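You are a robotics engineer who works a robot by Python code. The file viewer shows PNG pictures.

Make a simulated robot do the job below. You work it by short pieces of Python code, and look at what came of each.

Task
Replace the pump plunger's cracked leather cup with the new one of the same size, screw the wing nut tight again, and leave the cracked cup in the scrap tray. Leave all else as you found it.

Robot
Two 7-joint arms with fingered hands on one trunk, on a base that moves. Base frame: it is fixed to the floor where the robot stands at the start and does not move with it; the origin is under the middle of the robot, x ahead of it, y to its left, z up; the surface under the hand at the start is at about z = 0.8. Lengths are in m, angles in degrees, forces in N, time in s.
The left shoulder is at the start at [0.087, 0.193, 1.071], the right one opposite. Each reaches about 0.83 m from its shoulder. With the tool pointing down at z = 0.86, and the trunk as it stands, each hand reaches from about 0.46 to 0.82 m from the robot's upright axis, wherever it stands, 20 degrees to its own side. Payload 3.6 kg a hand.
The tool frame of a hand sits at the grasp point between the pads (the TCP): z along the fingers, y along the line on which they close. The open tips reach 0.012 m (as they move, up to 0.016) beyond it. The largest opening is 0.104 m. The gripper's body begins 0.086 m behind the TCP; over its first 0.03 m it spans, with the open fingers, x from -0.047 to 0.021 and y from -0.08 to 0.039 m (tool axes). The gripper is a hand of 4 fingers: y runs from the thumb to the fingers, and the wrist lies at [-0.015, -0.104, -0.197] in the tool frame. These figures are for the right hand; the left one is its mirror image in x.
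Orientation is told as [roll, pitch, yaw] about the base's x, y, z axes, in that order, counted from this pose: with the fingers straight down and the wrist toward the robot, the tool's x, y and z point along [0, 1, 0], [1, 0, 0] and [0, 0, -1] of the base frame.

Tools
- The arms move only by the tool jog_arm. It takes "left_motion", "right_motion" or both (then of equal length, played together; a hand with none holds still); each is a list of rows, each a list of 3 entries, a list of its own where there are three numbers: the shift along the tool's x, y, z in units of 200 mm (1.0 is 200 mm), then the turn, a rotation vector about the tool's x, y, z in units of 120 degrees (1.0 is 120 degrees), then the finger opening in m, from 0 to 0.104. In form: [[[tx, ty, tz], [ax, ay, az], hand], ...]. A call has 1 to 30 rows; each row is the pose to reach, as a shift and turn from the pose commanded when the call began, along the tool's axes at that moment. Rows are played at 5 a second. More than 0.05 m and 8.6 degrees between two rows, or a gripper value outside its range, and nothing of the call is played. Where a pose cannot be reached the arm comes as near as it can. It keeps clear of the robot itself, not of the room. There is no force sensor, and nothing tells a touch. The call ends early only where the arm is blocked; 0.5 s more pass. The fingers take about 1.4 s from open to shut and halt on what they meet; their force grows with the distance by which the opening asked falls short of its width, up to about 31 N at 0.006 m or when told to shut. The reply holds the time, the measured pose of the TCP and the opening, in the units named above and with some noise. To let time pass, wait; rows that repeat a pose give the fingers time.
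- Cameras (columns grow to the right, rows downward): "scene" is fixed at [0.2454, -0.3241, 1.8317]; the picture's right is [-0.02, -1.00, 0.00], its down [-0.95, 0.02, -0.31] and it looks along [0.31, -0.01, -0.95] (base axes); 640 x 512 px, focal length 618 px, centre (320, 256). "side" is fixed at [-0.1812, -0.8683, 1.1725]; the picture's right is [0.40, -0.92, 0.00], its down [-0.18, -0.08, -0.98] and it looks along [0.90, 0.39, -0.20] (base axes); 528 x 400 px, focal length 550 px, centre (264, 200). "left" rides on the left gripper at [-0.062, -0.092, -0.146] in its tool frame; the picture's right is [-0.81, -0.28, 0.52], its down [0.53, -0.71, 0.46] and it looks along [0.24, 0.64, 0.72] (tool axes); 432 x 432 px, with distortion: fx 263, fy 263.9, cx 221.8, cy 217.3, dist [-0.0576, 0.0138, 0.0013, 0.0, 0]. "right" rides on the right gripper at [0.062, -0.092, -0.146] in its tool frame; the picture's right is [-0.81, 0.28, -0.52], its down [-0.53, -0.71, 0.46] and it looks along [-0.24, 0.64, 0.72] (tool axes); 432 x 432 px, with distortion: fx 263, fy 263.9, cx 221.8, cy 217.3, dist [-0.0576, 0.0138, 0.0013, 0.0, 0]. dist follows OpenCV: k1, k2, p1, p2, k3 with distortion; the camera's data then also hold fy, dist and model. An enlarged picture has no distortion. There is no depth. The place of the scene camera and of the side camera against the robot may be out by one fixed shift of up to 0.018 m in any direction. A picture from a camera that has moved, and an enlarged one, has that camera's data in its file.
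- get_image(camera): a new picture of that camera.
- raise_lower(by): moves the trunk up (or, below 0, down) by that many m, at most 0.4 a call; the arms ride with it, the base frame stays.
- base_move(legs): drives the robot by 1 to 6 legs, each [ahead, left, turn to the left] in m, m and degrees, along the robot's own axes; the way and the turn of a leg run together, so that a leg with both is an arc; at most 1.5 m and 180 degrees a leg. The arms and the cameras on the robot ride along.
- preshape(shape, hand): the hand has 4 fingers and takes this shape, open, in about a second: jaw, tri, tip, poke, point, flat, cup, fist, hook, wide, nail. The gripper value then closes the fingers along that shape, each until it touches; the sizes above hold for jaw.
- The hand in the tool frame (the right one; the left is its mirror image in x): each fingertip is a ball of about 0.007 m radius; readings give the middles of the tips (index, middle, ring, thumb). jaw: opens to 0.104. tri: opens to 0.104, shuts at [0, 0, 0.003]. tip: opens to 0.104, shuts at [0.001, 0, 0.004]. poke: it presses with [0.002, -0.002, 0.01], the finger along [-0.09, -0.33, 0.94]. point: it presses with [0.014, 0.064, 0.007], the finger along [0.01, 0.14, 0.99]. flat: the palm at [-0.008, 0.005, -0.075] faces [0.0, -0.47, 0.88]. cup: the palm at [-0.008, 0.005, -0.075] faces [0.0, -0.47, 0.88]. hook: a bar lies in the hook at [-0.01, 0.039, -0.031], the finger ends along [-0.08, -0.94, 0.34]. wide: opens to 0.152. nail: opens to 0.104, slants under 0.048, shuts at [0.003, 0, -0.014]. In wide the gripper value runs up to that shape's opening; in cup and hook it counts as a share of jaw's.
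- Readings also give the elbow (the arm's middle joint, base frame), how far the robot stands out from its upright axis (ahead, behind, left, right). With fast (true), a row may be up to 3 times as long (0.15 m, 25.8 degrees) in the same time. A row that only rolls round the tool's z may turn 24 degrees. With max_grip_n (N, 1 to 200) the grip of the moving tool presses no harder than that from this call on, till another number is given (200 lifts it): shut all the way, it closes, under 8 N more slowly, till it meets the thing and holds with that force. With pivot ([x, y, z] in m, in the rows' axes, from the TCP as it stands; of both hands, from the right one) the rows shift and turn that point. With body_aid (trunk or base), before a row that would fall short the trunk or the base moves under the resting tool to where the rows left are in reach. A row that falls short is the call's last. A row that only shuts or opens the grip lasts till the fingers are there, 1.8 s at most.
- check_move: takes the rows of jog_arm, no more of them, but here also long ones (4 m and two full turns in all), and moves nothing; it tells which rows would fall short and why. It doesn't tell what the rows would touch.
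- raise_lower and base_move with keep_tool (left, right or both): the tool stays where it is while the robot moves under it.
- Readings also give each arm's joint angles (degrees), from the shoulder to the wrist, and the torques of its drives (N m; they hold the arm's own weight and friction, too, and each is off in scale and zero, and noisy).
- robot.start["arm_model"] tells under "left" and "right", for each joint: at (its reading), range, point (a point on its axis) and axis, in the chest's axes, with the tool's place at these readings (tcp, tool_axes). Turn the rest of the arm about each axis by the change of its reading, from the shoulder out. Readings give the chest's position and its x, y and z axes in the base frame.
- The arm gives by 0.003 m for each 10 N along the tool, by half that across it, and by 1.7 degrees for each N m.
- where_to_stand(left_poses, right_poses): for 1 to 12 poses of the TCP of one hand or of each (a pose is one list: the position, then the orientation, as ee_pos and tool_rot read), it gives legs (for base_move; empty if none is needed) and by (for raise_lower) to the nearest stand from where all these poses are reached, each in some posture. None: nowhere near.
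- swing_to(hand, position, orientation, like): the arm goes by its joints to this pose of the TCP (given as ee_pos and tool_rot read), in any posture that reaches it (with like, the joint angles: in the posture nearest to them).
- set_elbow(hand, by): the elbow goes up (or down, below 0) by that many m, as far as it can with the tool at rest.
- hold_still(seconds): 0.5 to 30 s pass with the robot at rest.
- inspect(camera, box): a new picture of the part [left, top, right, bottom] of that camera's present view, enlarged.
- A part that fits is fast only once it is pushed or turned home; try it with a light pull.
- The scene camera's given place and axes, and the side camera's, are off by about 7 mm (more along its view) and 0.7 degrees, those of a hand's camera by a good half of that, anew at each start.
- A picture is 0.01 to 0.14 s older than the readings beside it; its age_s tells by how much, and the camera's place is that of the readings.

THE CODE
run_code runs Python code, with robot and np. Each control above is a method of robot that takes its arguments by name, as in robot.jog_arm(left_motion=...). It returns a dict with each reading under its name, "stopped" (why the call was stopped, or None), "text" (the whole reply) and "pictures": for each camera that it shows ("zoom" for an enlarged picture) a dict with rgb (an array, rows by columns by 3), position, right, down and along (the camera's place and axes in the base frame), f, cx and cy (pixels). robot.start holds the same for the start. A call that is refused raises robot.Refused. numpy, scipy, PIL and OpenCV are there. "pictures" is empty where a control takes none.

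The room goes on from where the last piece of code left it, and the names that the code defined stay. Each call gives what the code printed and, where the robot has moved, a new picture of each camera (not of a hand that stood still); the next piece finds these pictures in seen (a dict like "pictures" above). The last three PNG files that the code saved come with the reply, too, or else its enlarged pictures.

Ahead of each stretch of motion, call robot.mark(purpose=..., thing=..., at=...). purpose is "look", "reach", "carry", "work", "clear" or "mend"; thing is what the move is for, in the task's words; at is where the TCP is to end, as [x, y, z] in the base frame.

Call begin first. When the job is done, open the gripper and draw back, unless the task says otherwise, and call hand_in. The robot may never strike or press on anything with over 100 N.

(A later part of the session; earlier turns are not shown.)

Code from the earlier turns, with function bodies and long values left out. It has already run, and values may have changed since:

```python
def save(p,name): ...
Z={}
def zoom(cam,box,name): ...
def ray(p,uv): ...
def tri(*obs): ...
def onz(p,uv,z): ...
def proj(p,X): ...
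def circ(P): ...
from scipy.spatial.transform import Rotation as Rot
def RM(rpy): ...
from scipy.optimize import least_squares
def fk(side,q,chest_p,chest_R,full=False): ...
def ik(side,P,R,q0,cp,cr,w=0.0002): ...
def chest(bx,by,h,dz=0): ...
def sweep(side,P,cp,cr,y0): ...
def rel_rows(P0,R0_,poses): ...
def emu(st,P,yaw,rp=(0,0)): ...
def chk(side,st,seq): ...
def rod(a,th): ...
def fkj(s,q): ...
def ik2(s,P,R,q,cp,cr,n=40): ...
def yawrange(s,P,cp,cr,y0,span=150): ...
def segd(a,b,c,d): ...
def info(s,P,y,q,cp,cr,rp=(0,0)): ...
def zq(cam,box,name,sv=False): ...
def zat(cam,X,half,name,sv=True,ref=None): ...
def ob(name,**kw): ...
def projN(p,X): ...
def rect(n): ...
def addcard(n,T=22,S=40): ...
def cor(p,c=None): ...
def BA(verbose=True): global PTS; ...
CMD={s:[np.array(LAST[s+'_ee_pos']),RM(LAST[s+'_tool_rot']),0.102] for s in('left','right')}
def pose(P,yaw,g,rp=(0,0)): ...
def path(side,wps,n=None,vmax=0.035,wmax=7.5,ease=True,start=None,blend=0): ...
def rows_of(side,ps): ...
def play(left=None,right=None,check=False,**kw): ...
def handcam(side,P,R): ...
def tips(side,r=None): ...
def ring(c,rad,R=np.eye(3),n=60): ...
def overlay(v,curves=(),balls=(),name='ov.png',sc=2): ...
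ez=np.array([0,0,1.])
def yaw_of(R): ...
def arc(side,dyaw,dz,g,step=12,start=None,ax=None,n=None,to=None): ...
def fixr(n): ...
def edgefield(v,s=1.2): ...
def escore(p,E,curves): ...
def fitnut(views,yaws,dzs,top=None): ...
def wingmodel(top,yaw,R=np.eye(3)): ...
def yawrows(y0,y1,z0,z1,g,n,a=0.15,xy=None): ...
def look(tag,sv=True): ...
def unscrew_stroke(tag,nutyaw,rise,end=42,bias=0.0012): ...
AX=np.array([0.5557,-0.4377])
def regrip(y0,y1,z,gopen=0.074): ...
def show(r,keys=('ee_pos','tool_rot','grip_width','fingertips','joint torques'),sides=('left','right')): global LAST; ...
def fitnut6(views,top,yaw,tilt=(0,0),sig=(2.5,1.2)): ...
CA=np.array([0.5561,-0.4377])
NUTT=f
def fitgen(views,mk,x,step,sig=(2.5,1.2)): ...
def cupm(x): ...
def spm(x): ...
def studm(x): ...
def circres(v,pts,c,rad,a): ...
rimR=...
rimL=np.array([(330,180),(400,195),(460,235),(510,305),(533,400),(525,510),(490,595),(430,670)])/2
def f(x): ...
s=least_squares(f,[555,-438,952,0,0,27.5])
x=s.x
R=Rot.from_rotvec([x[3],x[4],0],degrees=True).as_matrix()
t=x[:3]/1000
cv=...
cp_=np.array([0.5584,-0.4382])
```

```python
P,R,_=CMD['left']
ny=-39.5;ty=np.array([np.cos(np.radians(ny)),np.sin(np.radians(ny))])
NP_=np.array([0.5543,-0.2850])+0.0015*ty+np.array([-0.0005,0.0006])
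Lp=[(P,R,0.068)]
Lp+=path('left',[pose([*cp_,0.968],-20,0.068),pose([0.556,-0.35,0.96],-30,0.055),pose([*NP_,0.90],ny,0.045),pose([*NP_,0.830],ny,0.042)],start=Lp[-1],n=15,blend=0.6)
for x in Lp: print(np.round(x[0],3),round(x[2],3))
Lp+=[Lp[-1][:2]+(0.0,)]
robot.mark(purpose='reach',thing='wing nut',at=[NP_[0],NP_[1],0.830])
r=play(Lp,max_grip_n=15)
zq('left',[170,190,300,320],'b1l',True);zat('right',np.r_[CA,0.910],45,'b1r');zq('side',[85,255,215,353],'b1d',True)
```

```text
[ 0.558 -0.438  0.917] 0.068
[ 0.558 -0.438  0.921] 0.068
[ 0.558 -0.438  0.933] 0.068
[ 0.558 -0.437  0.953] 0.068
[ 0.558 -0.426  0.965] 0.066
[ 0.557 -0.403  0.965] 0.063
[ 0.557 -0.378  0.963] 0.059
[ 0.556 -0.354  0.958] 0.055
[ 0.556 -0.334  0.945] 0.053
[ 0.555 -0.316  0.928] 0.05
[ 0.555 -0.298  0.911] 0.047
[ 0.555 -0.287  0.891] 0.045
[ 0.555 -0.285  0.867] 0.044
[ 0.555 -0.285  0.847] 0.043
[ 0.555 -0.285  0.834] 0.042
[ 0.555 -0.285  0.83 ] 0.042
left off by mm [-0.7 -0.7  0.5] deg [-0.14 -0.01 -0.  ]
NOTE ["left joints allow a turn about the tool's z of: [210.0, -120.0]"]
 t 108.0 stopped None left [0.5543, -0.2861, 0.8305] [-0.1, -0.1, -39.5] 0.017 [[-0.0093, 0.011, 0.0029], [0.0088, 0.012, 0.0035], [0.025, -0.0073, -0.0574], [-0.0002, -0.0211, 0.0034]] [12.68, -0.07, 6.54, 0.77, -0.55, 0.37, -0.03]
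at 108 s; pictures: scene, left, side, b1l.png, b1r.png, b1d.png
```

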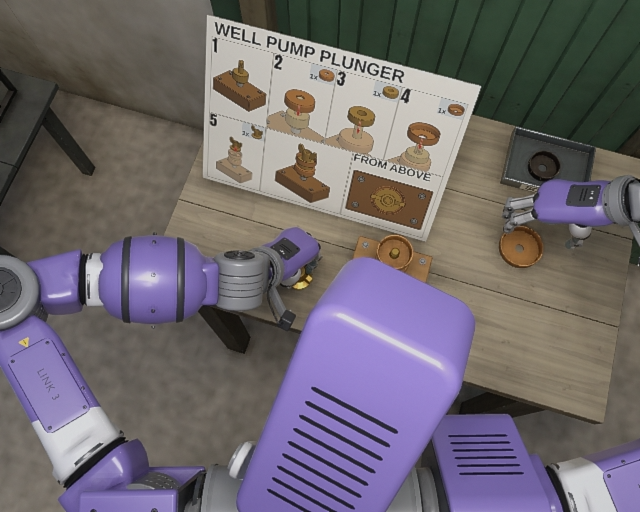

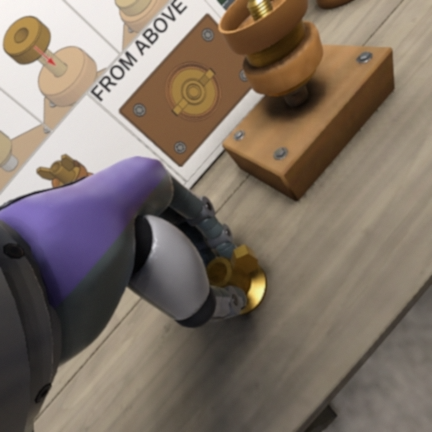

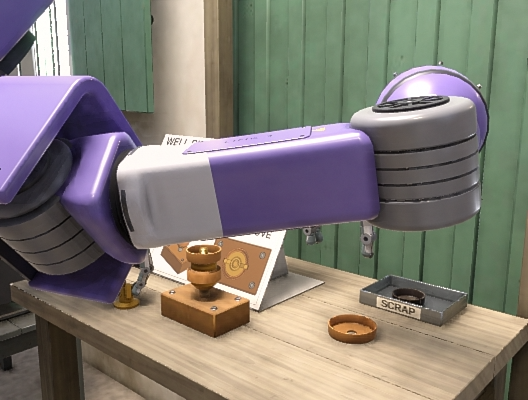

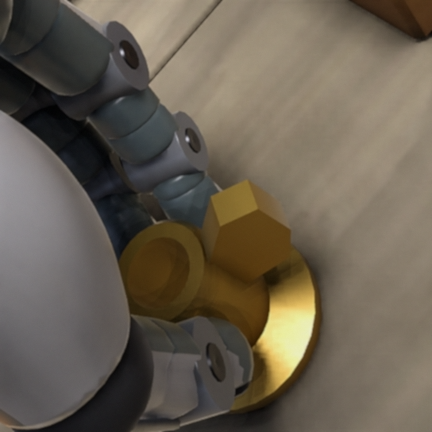

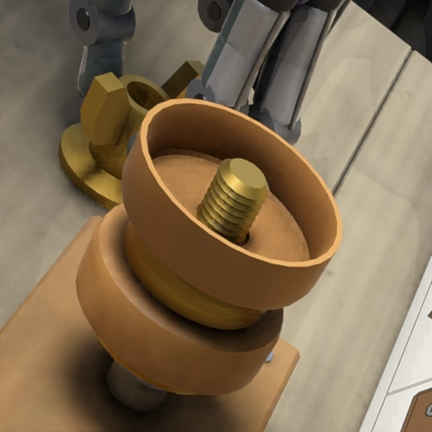

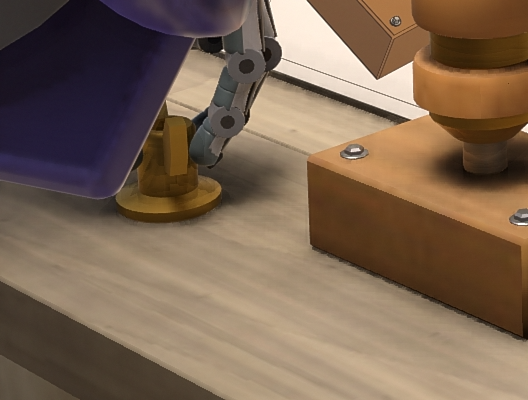

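```python
fixr('b1r')
hp=CA+0.003*np.array([np.cos(np.radians(45)),np.sin(np.radians(45))])
Lp=path('left',[pose([*NP_,0.90],-30,0),pose([0.556,-0.34,0.975],5,0),pose([0.558,-0.42,0.98],38,0),pose([*hp,0.960],45,0)],n=17,blend=0.8)
for x in Lp: print(np.round(x[0],3),round(yaw_of(x[1])))
robot.mark(purpose='carry',thing='wing nut',at=[hp[0],hp[1],0.96])
r=play(Lp)
zq('left',[170,190,300,320],'c1l',True);zat('right',np.r_[CA,0.932],45,'c1r');fixr('c1r');zq('side',[165,215,250,279],'c1d',True)
for n in('c1l',):Z[n]['cam']='left'
```

```text
[ 0.555 -0.285  0.835] -39
[ 0.555 -0.285  0.848] -37
[ 0.555 -0.285  0.871] -34
[ 0.555 -0.288  0.897] -30
[ 0.555 -0.296  0.915] -23
[ 0.555 -0.306  0.929] -17
[ 0.556 -0.317  0.943] -10
[ 0.556 -0.327  0.957] -3
[ 0.556 -0.338  0.97 ] 3
[ 0.556 -0.352  0.976] 10
[ 0.557 -0.368  0.977] 17
[ 0.557 -0.384  0.978] 23
[ 0.558 -0.4    0.979] 30
[ 0.558 -0.416  0.977] 36
[ 0.558 -0.427  0.971] 41
[ 0.558 -0.433  0.963] 44
[ 0.558 -0.436  0.96 ] 45
left off by mm [-0.1 -1.6 -0.8] deg [ 0.14 -0.14  0.  ]
NOTE ["left joints allow a turn about the tool's z of: [220.0, -30.0]"]
 t 111.9 stopped None left [0.5581, -0.4372, 0.9592] [0.0, -0.2, 45.0] 0.0138 [[-0.0079, 0.0095, 0.0039], [0.0099, 0.0116, 0.0044], [0.0256, -0.0037, -0.0664], [0.0002, -0.0205, 0.0031]] [14.35, 4.34, 5.97, -2.03, -0.6, -0.49, -0.05]
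at 112 s; pictures: scene, left, side, c1l.png, c1r.png, c1d.png
```

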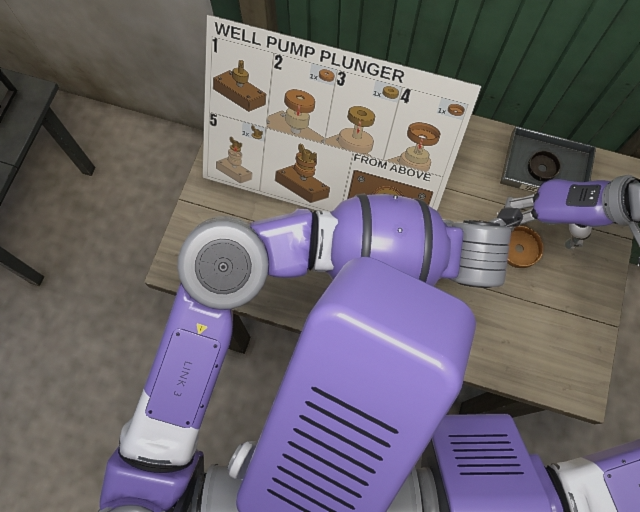

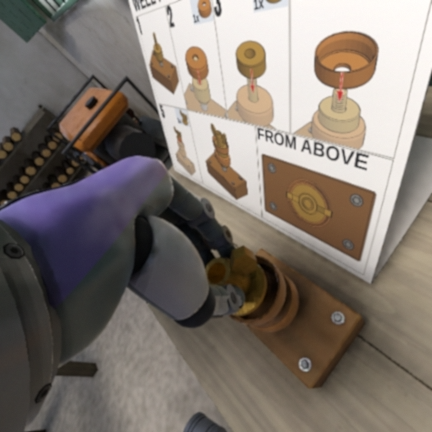

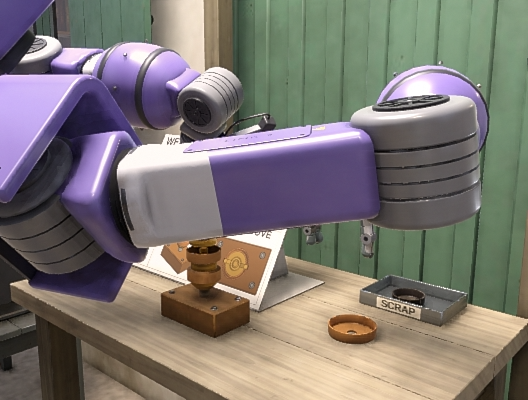

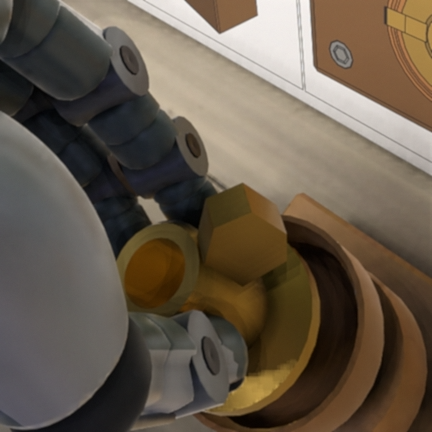

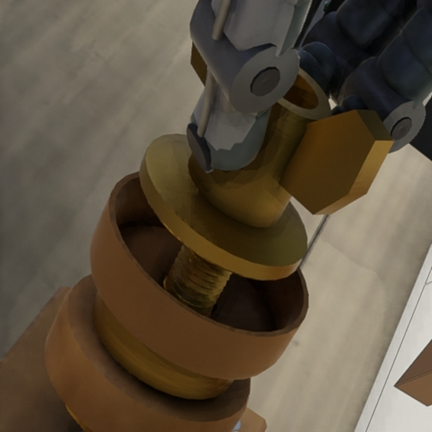

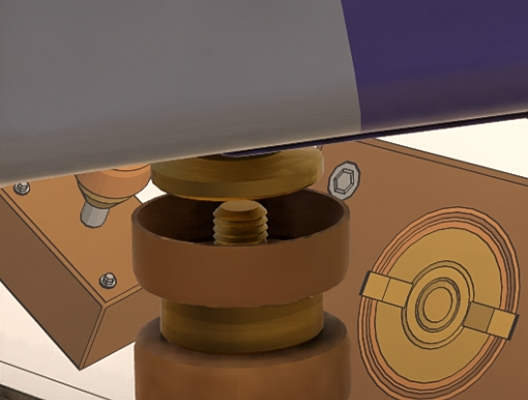

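```python
def wingmodel(top,yaw,R=np.eye(3)):
    prof=np.array([(0.0122,0),(0.0215,0.0095),(0.028,0.0095),(0.0295,-0.002),(0.0232,-0.0135),(0.0122,-0.015),(0.0122,0)])
    a=np.radians(yaw);u=np.array([-np.sin(a),np.cos(a),0]);w=np.array([np.cos(a),np.sin(a),0]);cs=[]
    for sg in(1,-1):
        for t in(0.0035,-0.0035):
            P=np.array([sg*r*u+z*ez+t*w for r,z in prof])@R.T+top
            cs+= [np.linspace(P[i],P[i+1],8) for i in range(len(P)-1)]
    return cs+[ring(top,0.0113,R),ring(top-0.0305*R[:,2],0.0219,R)]
f=fitnut6(['c1r','c1l'],[0.5555,-0.4385,0.961],45)
R=Rot.from_rotvec([*f[2],0],degrees=True).as_matrix();print('base',f[0]-0.034*R[:,2])
print('stud in right cam',projN(cor('b1r'),np.r_[CA,0.919]),'seen (245,176)')
cv=f[3]+studm(np.r_[CA,0.919])+[ring(np.r_[CA,0.915],0.0278),ring(np.r_[CA,0.905],0.0067)]
for v,o in(('c1l','o1'),('c1r','o2'),('c1d','o3')): overlay(v,cv,(),o+'.png')
```

```text
top [ 0.5555 -0.4393  0.9614] yaw 45.0 tilt [1.5062 1.1148] score 0.641
base [ 0.5548 -0.4384  0.9274]
stud in right cam [248.3255 178.3824] seen (245,176)
at 112 s; pictures: o1.png, o2.png, o3.png
```

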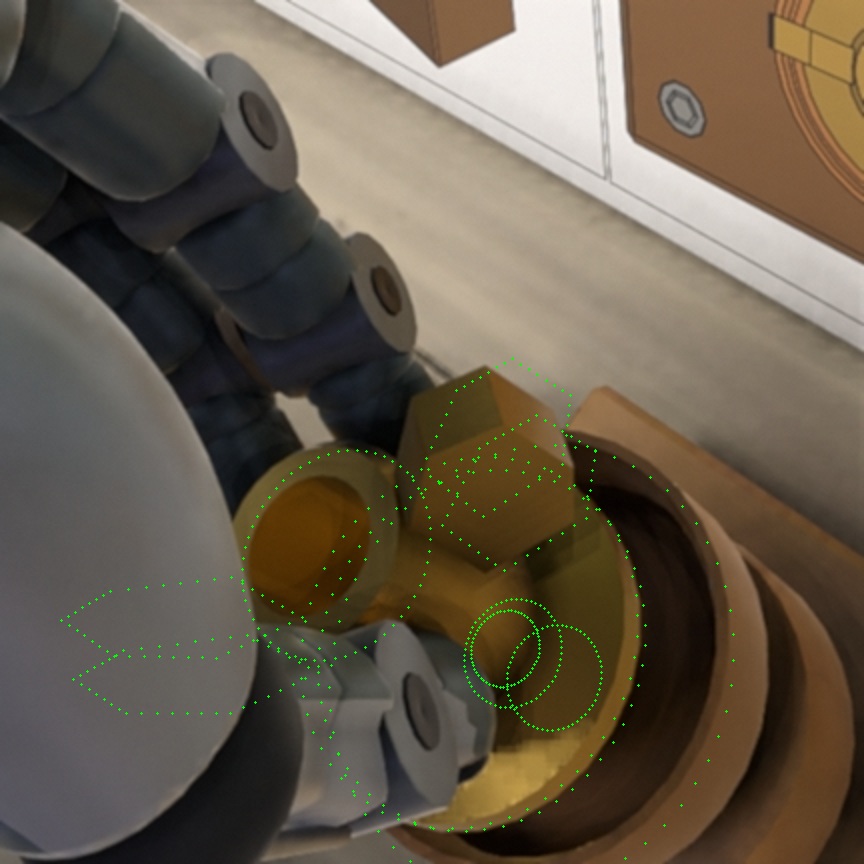

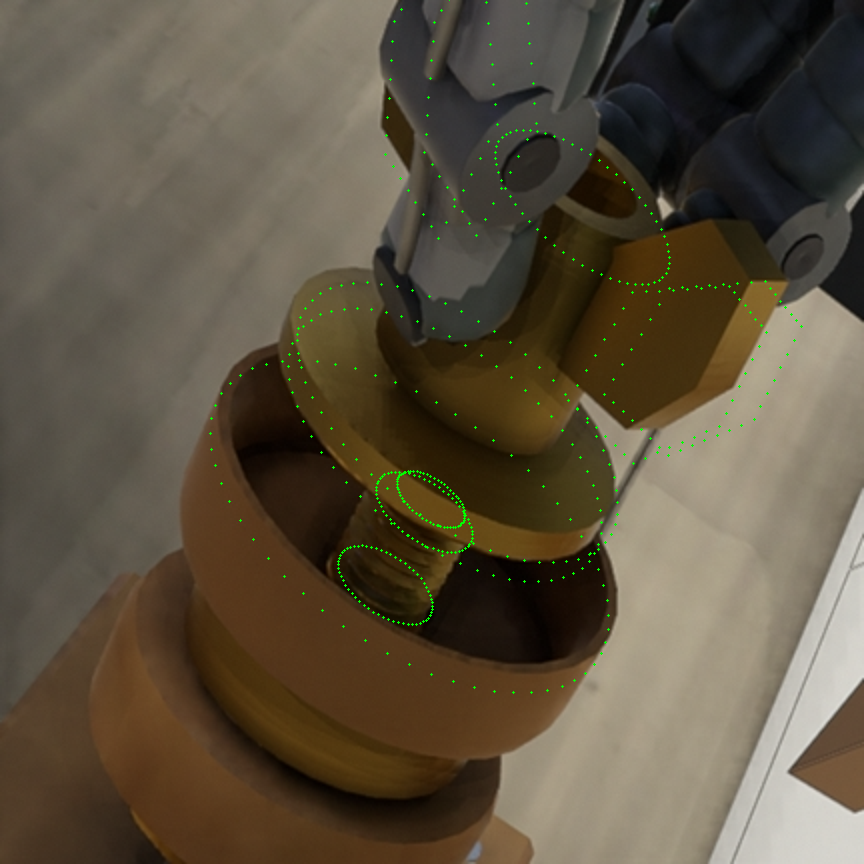

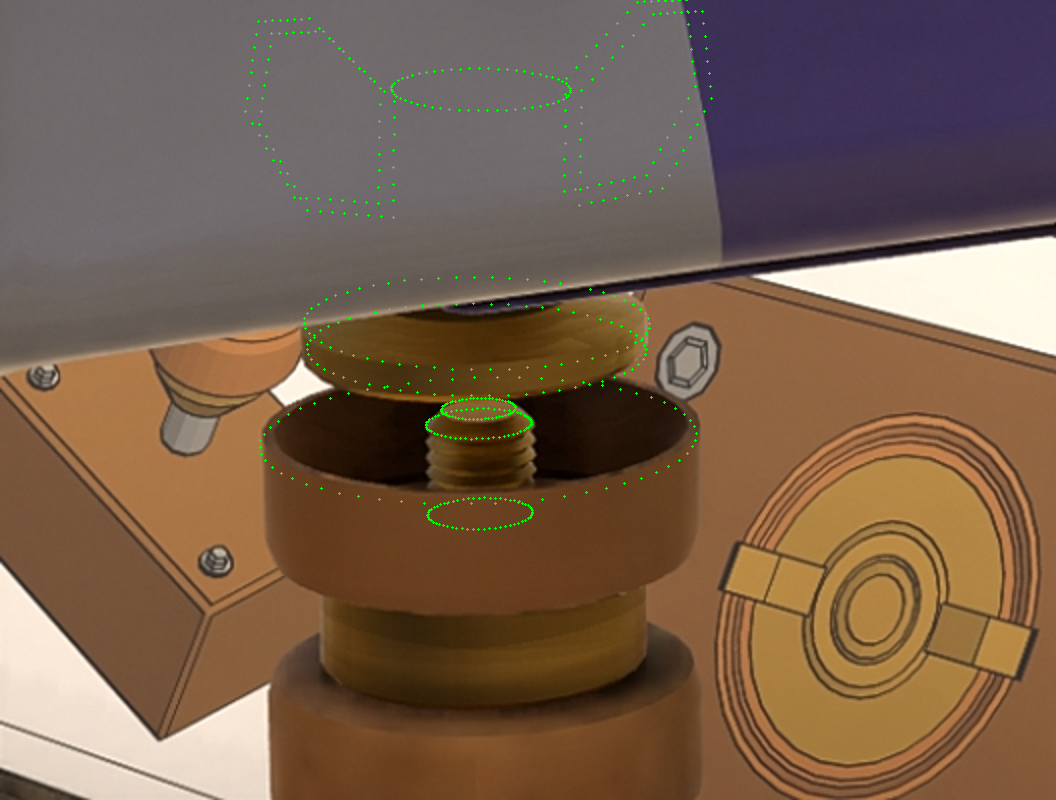

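```python
import io,contextlib
res=[]
for y0,z0,t in [(-0.437,0.9615,(-3,0)),(-0.435,0.9615,(-4,0)),(-0.434,0.9605,(-5,2)),(-0.436,0.9625,(-2,-2)),(-0.435,0.961,(-5,-2))]:
    f=fitnut6(['c1r','c1l','c1d'],[0.5555,y0,z0],47,t,sig=(3,1.2));res.append(f)
sc=[sum(escore(cor(v),edgefield(v),f[3]) for v in('c1r','c1l','c1d')) for f in res];f=res[int(np.argmax(sc))]
R=Rot.from_rotvec([*f[2],0],degrees=True).as_matrix();print('base',f[0]-0.034*R[:,2])
cv=f[3]+studm(np.r_[CA,0.919])+[ring(np.r_[CA,0.9163],0.0278),ring(np.r_[CA,0.905],0.0067),ring(np.r_[CA,0.8875],0.0212)]
for v,o in(('c1l','o1'),('c1r','o2'),('c1d','o3')): overlay(v,cv,(),o+'.png')
```

```text
top [ 0.5546 -0.4361  0.9616] yaw 40.4 tilt [-4.1475 -0.9791] score 0.926
top [ 0.5546 -0.4363  0.9619] yaw 40.2 tilt [-4.0228 -1.1472] score 0.926
top [ 0.5545 -0.4343  0.9606] yaw 39.8 tilt [-8.2423 -0.8345] score 0.918
top [ 0.5557 -0.4359  0.961 ] yaw 47.3 tilt [-3.6767  1.4016] score 0.873
top [ 0.5547 -0.4354  0.9613] yaw 38.7 tilt [-5.2167  0.1626] score 0.929
base [ 0.5546 -0.4385  0.9274]
at 112 s; pictures: o1.png, o2.png, o3.png
```

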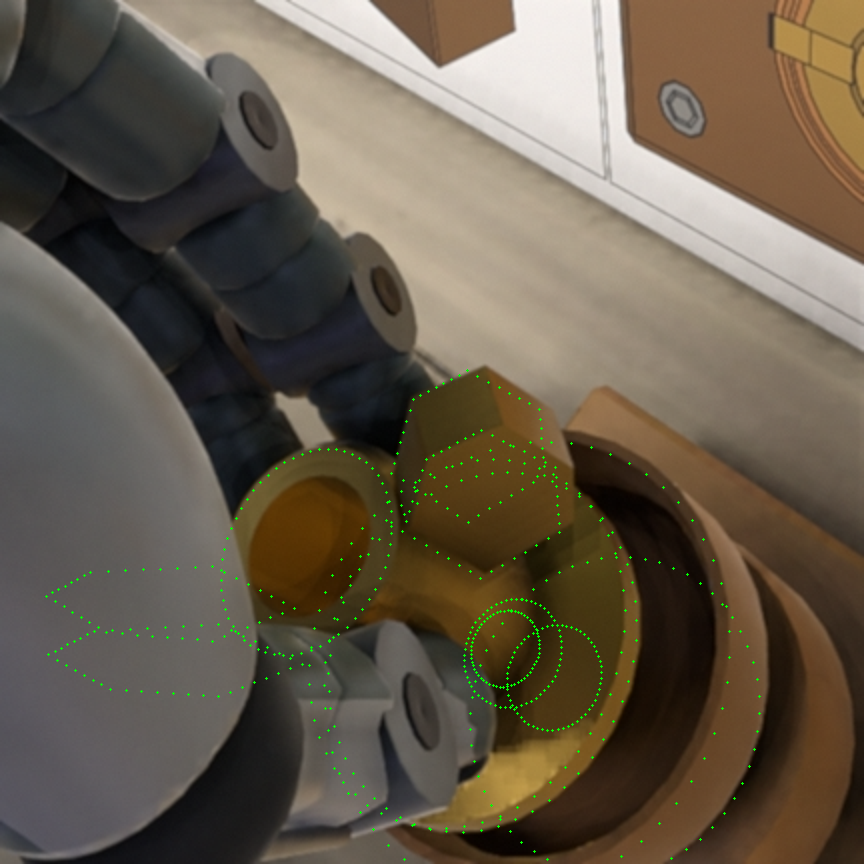

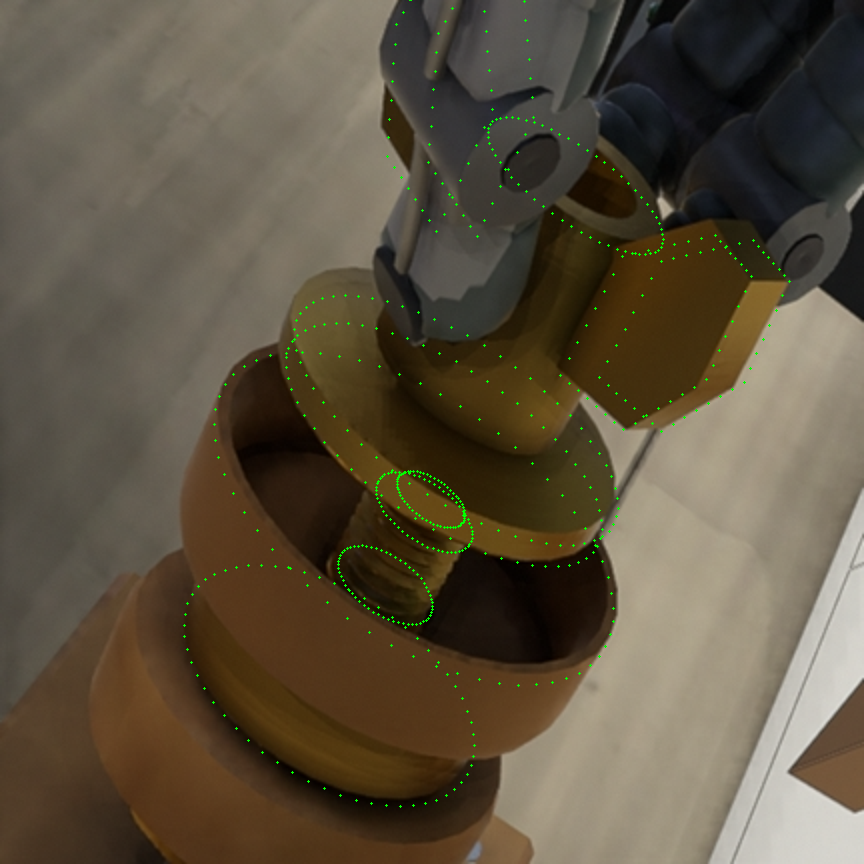

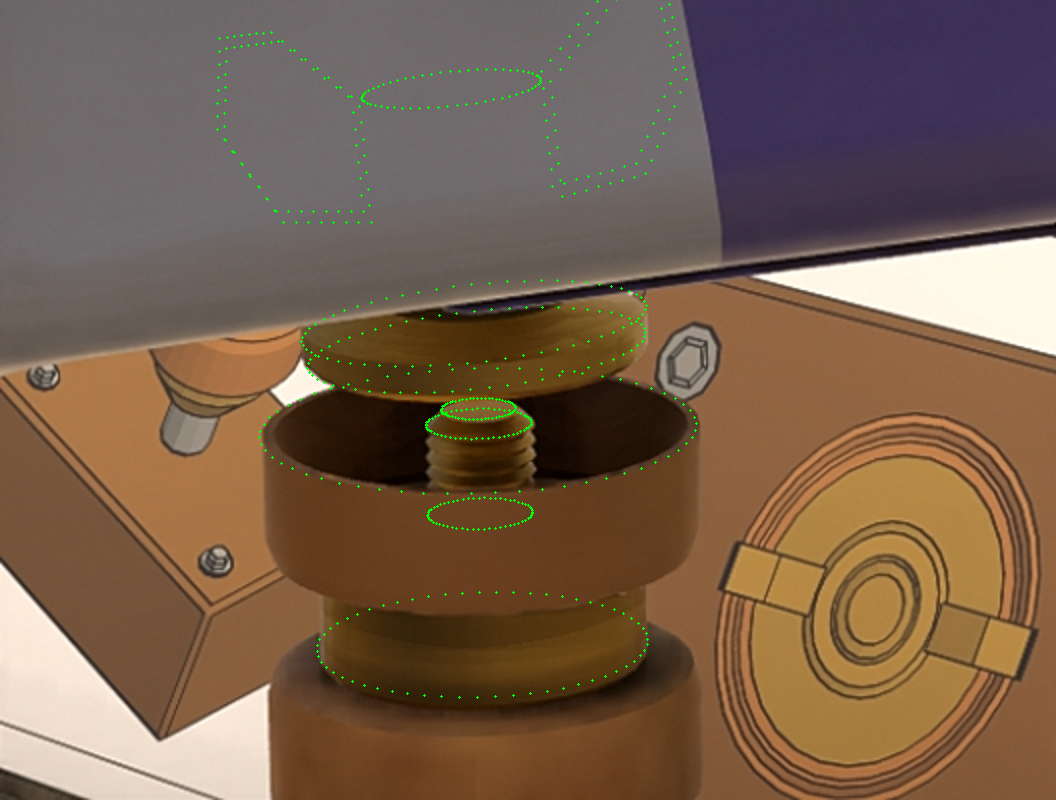

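```python
Z['c1r2']=dict(Z['c1r']);Z['c1r2']['cx']-=2;Z['c1r2']['cy']-=5
# wing corners as seen when the nut stood upright on the table, to get the true profile
pl=cor('y1l');t0=NUTT[0]+[0,0,0.0003];a=np.radians(NUTT[1]);u=np.array([-np.sin(a),np.cos(a),0]);w=np.array([np.cos(a),np.sin(a),0])
for uv in [(197,402),(93,440),(116,524),(197,563),(340,541)]:
    o,d=ray(pl,np.array(uv)/2);X=o+d*((t0-0.0035*w-o)@w)/(d@w);print(np.round([(X-t0)@u,(X-t0)[2]],4))
def nutpt(x,r,t,z):
    R=Rot.from_rotvec([x[4],x[5],0],degrees=True).as_matrix();a=np.radians(x[3]);return x[:3]/1000+R@(r*np.array([-np.sin(a),np.cos(a),0])+t*np.array([np.cos(a),np.sin(a),0])+z*ez)
cr_=[('c1r2',(713,219),(-0.0215,-0.0035,0.009)),('c1r2',(752,281),(-0.028,-0.0035,0.009)),('c1r2',(785,281),(-0.028,0.0035,0.009)),('c1r2',(630,428),(-0.0232,-0.0035,-0.014)),
     ('c1l',(487,366),(-0.028,0.0035,0.009)),('c1l',(502,425),(-0.028,-0.0035,0.009)),('c1l',(413,398),(-0.0215,0.0035,0.009))]
def f(x):
    R=Rot.from_rotvec([x[4],x[5],0],degrees=True).as_matrix();a=R[:,2];t=x[:3]/1000
    r=[(projN(cor(v),nutpt(x,*q))-np.array(uv)/2)/4.5 for v,uv,q in cr_]
    r+=[circres('c1r2',np.array([(310,280),(350,268),(585,412),(610,470),(612,510),(550,535),(480,520),(400,475),(335,420),(292,345)])/2,t-0.0305*a,0.0219,a)]
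    r+=[circres('c1d',np.array([(320,380),(380,398),(470,404),(560,395),(630,372)])/2,t-0.034*a,0.0219,a)]
    r+=[circres('c1l',np.array([(600,510),(630,570),(640,630),(625,700),(585,765),(520,815),(450,832)])/2,t-0.034*a,0.0219,a)]
    r+=[(projN(cor('c1l'),t)-np.array((309,545))/2)/4.5]
    return np.concatenate(r)
s=least_squares(f,[555,-437,961,42,-3,0],loss='soft_l1');x=s.x;print(x,np.round(s.fun,1))
R=Rot.from_rotvec([x[4],x[5],0],degrees=True).as_matrix();print('base',x[:3]/1000-0.034*R[:,2]);NX=x
cv=wingmodel(x[:3]/1000,x[3],R)+[ring(x[:3]/1000-0.034*R[:,2],0.0219,R)]+studm(np.r_[CA,0.919])+[ring(np.r_[CA,0.9163],0.0278),ring(np.r_[CA,0.905],0.0067)]
for v,o in(('c1l','o1'),('c1r2','o2'),('c1d','o3')): overlay(v,cv,(),o+'.png')
```

```text
[0.0202 0.0092]
[0.0283 0.0084]
[ 0.0292 -0.0045]
[ 0.0243 -0.0142]
[ 0.0129 -0.0168]
[ 553.9733 -436.4714  961.2515   44.7125   -1.2387   -1.6556] [-0.2  2.8 -0.2  0.6  0.1  0.1 -0.5  0.4 -1.6  0.  -0.7 -0.1  0.7  0.2
  0.7  1.1 -0.4 -0.6  0.1 -0.2 -0.3 -0.7 -0.3 -0.1 -0.4  0.1  1.   1.6
  1.5  0.3  0.2  0.5  0.2 -0.1 -0.2  0.1  0.   1.6]
base [ 0.555  -0.4372  0.9273]
at 112 s; pictures: o1.png, o2.png, o3.png
```

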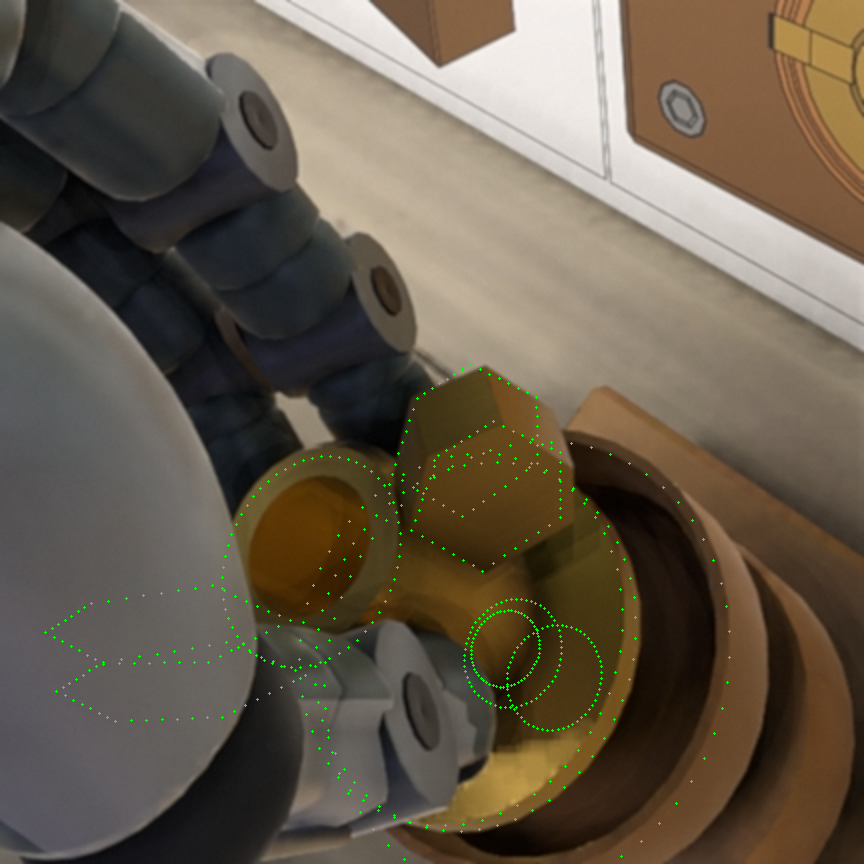

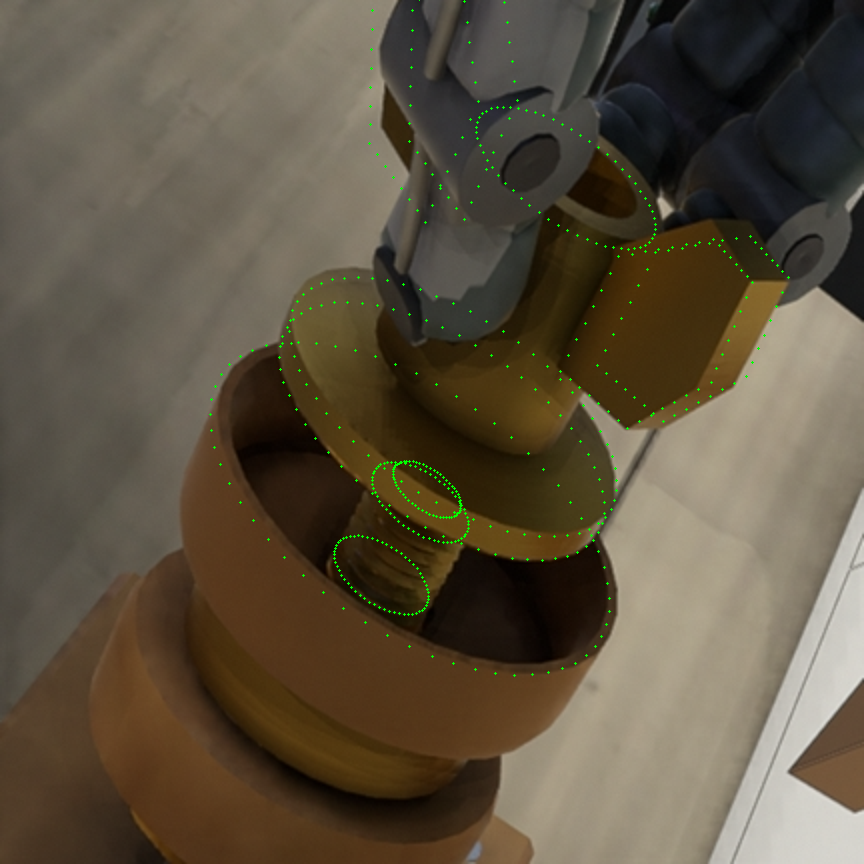

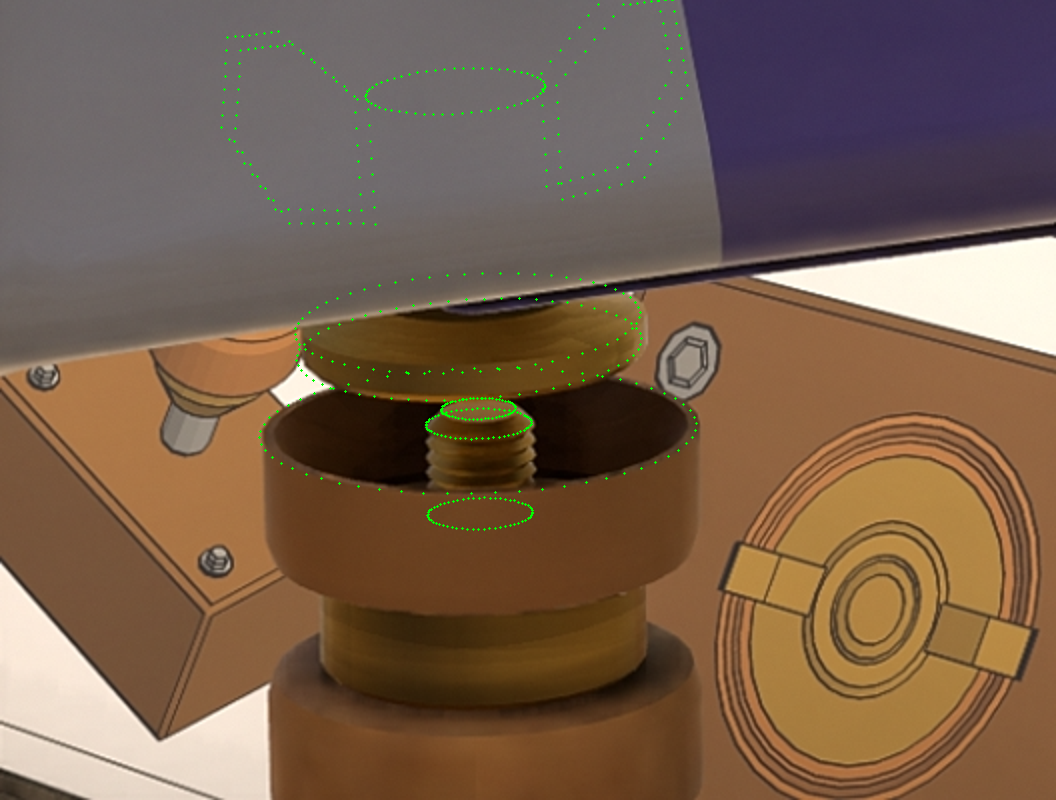

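```python
P,R,_=CMD['left']
base=P+np.array([0.5550,-0.4377,0.9273])-np.array(LAST['left_ee_pos'])
Rc=Rot.from_rotvec([2.0,0.8,0],degrees=True).as_matrix()
P1=base+np.array([0.0011,0,0])+Rc@(P-base);R1=Rc@R
rows=[(np.r_[P1[:2],z],R1,0.0) for z in(0.9575,0.954,0.951,0.948,0.945,0.9432)]
robot.mark(purpose='carry',thing='wing nut',at=[P1[0],P1[1],0.9432])
r=play(rows)
zq('left',[170,190,300,320],'c2l',True);zat('right',np.r_[CA,0.932],45,'c2r');fixr('c2r');zq('side',[165,215,250,279],'c2d',True)
```

```text
left off by mm [ 0.   0.2 -1.2] deg [ 0.19 -0.02  0.02]
NOTE ["left joints allow a turn about the tool's z of: [220.0, -20.0]"]
 t 113.5 stopped None left [0.5598, -0.4365, 0.942] [2.1, -1.0, 45.0] 0.0138 [[-0.0079, 0.0095, 0.0039], [0.0089, 0.0117, 0.0045], [0.0256, -0.0037, -0.0664], [0.0008, -0.0198, 0.003]] [13.45, 3.88, 5.81, -1.71, -0.6, -0.18, -0.01]
at 113 s; pictures: scene, left, side, c2l.png, c2r.png, c2d.png
```

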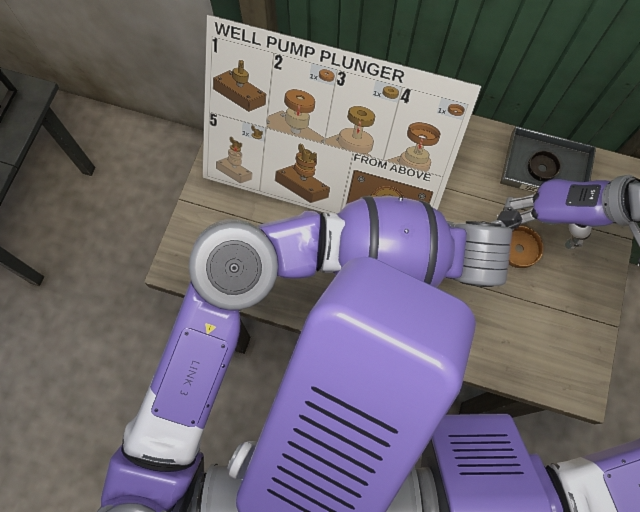

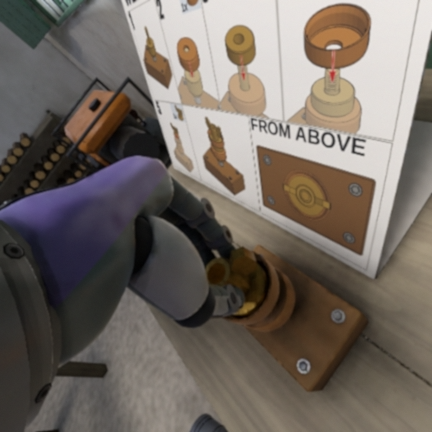

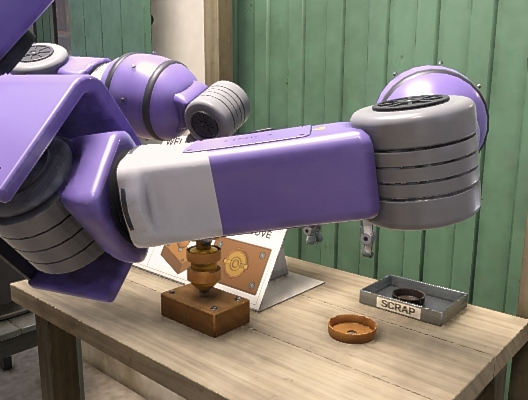

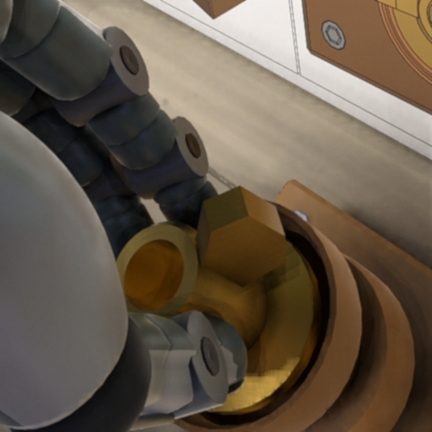

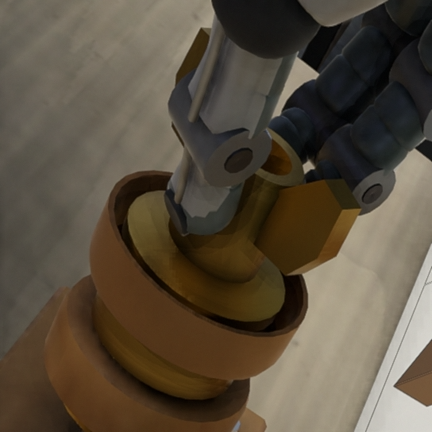

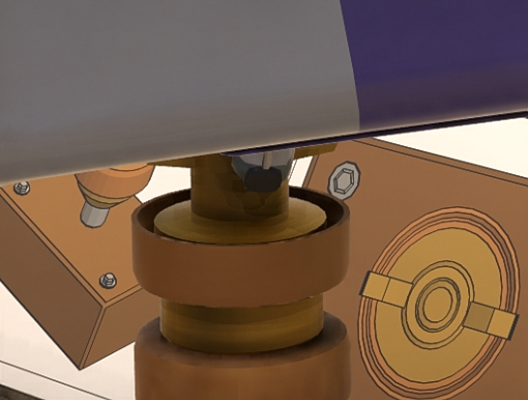

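```python
def wingmodel(top,yaw,R=np.eye(3)):
    prof=np.array([(0.0122,0),(0.0203,0.0094),(0.0282,0.009),(0.0293,-0.0042),(0.024,-0.0139),(0.0125,-0.016),(0.0122,0)])
    a=np.radians(yaw);u=np.array([-np.sin(a),np.cos(a),0]);w=np.array([np.cos(a),np.sin(a),0]);cs=[]
    for sg in(1,-1):
        for t in(0.0035,-0.0035):
            P=np.array([sg*r*u+z*ez+t*w for r,z in prof])@R.T+top
            cs+= [np.linspace(P[i],P[i+1],8) for i in range(len(P)-1)]
    return cs+[ring(top,0.0113,R),ring(top-0.0305*R[:,2],0.0219,R)]
rows=arc('left',-190,-0.0022,0.0,step=8.2,ax=np.array([0.5559,-0.4376]))
print(len(rows))
robot.mark(purpose='work',thing='wing nut',at=rows[-1][0].tolist())
r=play(rows)
def look2(tag):
    zq('left',[170,190,300,320],tag+'l',True);zat('right',np.r_[CA,0.932],45,tag+'r');fixr(tag+'r');Z[tag+'r']['cx']-=2;Z[tag+'r']['cy']-=5;zq('side',[165,215,250,279],tag+'d',True)
look2('e1')
```

```text
27
left off by mm [-0.9  0.5  0.5] deg [-0.32  0.08 -0.18]
NOTE ["left joints allow a turn about the tool's z of: [40.0, -220.0]"]
 t 119.3 stopped None left [0.551, -0.4373, 0.9415] [2.2, -1.1, -145.2] 0.013 [[-0.0083, 0.0091, 0.0038], [0.0094, 0.0111, 0.0024], [0.0256, -0.0037, -0.0664], [-0.0007, -0.0199, 0.0033]] [16.24, -2.29, 6.6, 1.7, 1.07, 0.8, -0.15]
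at 119 s; pictures: scene, left, side, e1l.png, e1r.png, e1d.png
```

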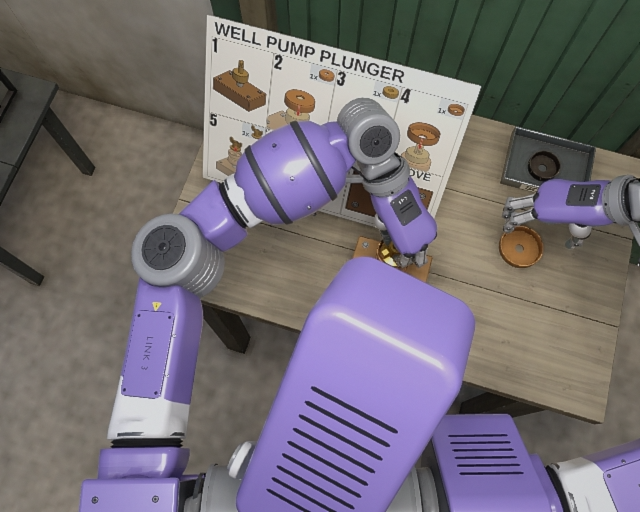

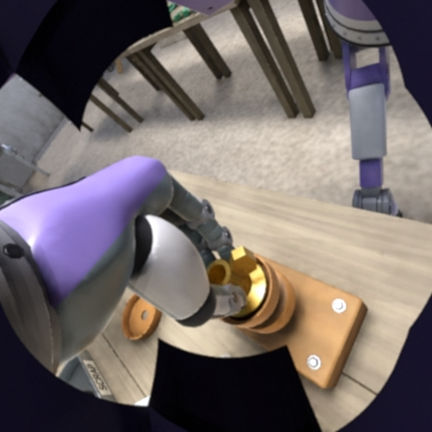

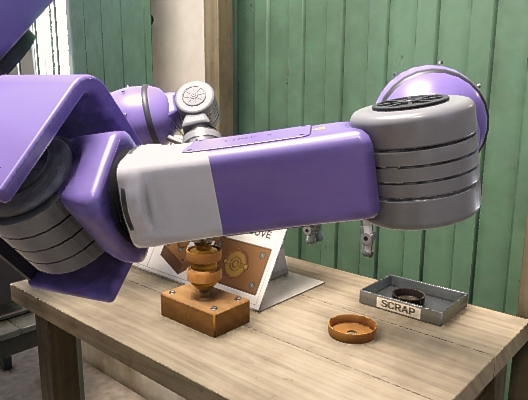

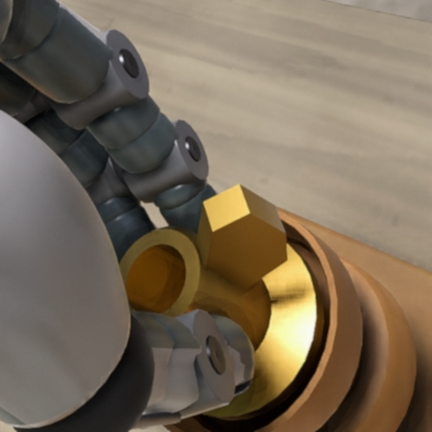

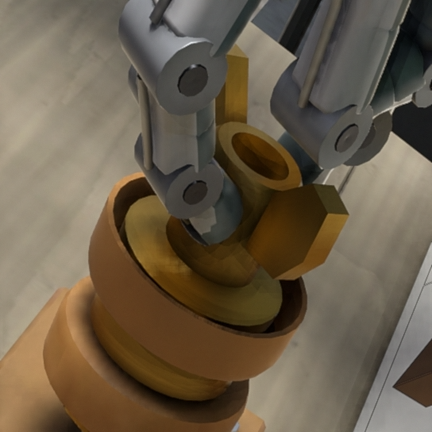

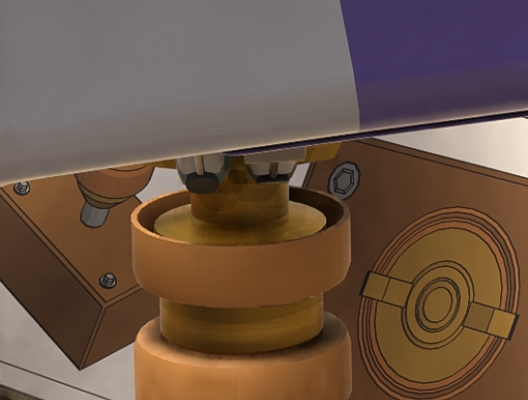

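```python
for n in('c2r',): Z[n]['cx']-=2;Z[n]['cy']-=5
N0=np.r_[CA,0.9375]
def meas(tag,yg,rg,views=('r','l')):
    vs=[tag+v for v in views]
    c=fitnut(vs,np.arange(yg-20,yg+21,2),rg/1000+np.arange(-0.0016,0.0025,0.0004),top=N0)
    b=fitnut(vs,c[0][1]+np.arange(-2,2.1,1),c[0][2]/1000+np.arange(-0.0004,0.00041,0.0001),top=N0)
    print(tag,b[0]);return b[0][1],b[0][2]
meas('c2',42,7.4,('r',));ny,rs=meas('e1',-145,6.4,('r',));meas('e1',-145,6.4,('l',))
overlay('e1r',wingmodel(N0+rs/1000*ez,ny),(),'o1.png')
```

```text
c2 (0.503, 40.0, 9.2)
e1 (0.537, -148.0, 7.8)
e1 (0.42, -147.0, 7.5)
at 119 s; pictures: o1.png
```

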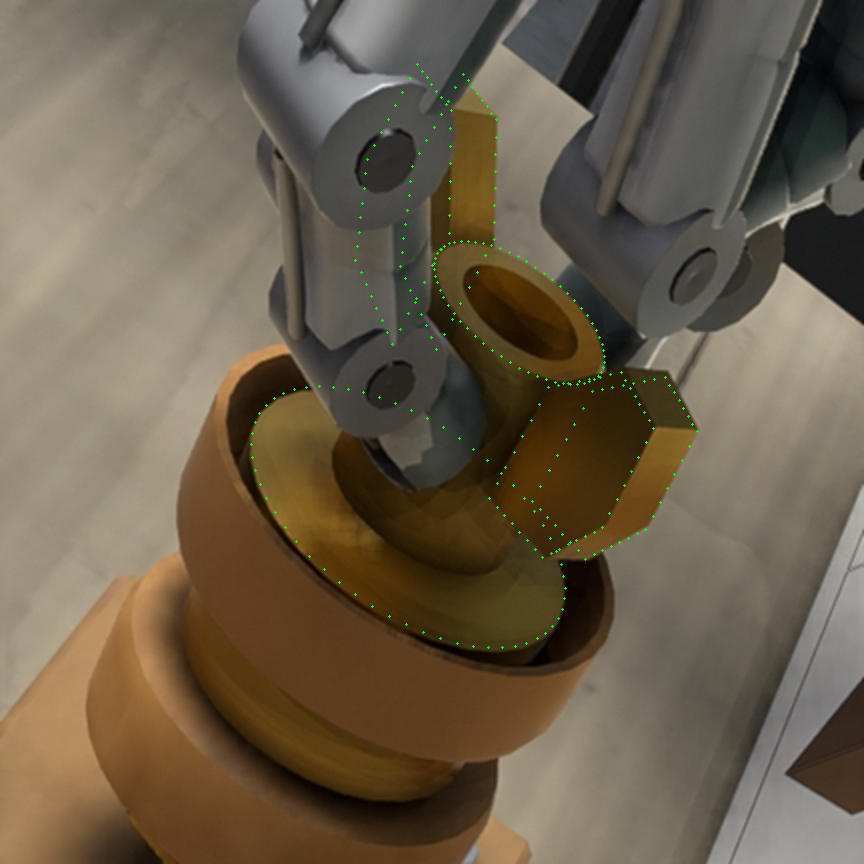

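```python
H2=[(0,rs)]
def screw_stroke(tag,nutyaw,rise,end=-139,grip=18,bias=0.0005):
    z=0.9352+rise/1000;y0=yaw_of(CMD['left'][1]);y1=nutyaw+180
    robot.mark(purpose='work',thing='wing nut',at=[AX[0],AX[1],z-0.001-bias])
    rows=regrip(y0,y1,z)+yawrows(y1,end,z,z-0.001-bias,0.0,13)
    r=play(rows,max_grip_n=grip)
    look2(tag);a,b=meas(tag,end+6,rise-1,('r',))
    H2.append((H2[-1][0]+y1-a,b));return a,b
k=2
while k<=4:
    prev=rs
    ny,rs=screw_stroke('e%d'%k,ny,rs);k+=1
    if not 0.5<prev-rs<1.5 or LAST['stopped'] or ny>-120: print('unusual');break
print(H2)
```

```text
left off by mm [ 0.2 -0.6  0.9] deg [-0.55  0.32  0.5 ]
NOTE ["left joints allow a turn about the tool's z of: [40.0, -210.0]"]
 t 127.5 stopped None left [0.5559, -0.4383, 0.9424] [0.2, -0.6, -138.5] 0.0147 [[-0.0093, 0.0126, 0.0041], [0.0085, 0.0129, 0.0028], [0.0256, -0.0037, -0.0664], [-0.0035, -0.0169, 0.0029]] [14.98, -2.03, 5.55, 1.34, 0.43, 1.27, -0.25]
e2 (0.506, -135.0, 6.6)
left off by mm [-0.7 -0.5 -0.2] deg [-0.55  0.32  0.2 ]
NOTE ["left joints allow a turn about the tool's z of: [40.0, -210.0]"]
 t 136.0 stopped None left [0.555, -0.4382, 0.9401] [0.2, -0.6, -138.8] 0.0132 [[-0.0086, 0.0117, 0.0053], [0.0078, 0.0134, 0.0036], [0.0245, -0.0044, -0.0653], [-0.0012, -0.0165, 0.0029]] [17.52, -2.68, 6.9, 1.22, 0.9, 1.57, -0.25]
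e3 (0.476, -140.0, 6.0)
left off by mm [-0.6 -1.1 -0.3] deg [-0.4   0.31  0.1 ]
NOTE ["left joints allow a turn about the tool's z of: [40.0, -210.0]"]
 t 144.4 stopped None left [0.5551, -0.4388, 0.9394] [0.1, -0.5, -138.9] 0.014 [[-0.0086, 0.0117, 0.0053], [0.0093, 0.0131, 0.0045], [0.0245, -0.0044, -0.0653], [-0.0016, -0.0185, 0.0033]] [15.75, -2.02, 6.71, 1.8, 0.76, 1.22, -0.23]
e4 (0.489, -139.0, 5.1)
[(0, 7.8), (167.0, 6.6), (352.0, 6.0), (531.0, 5.1)]
at 144 s; pictures: scene, left, side, e4l.png, e4r.png, e4d.png
```

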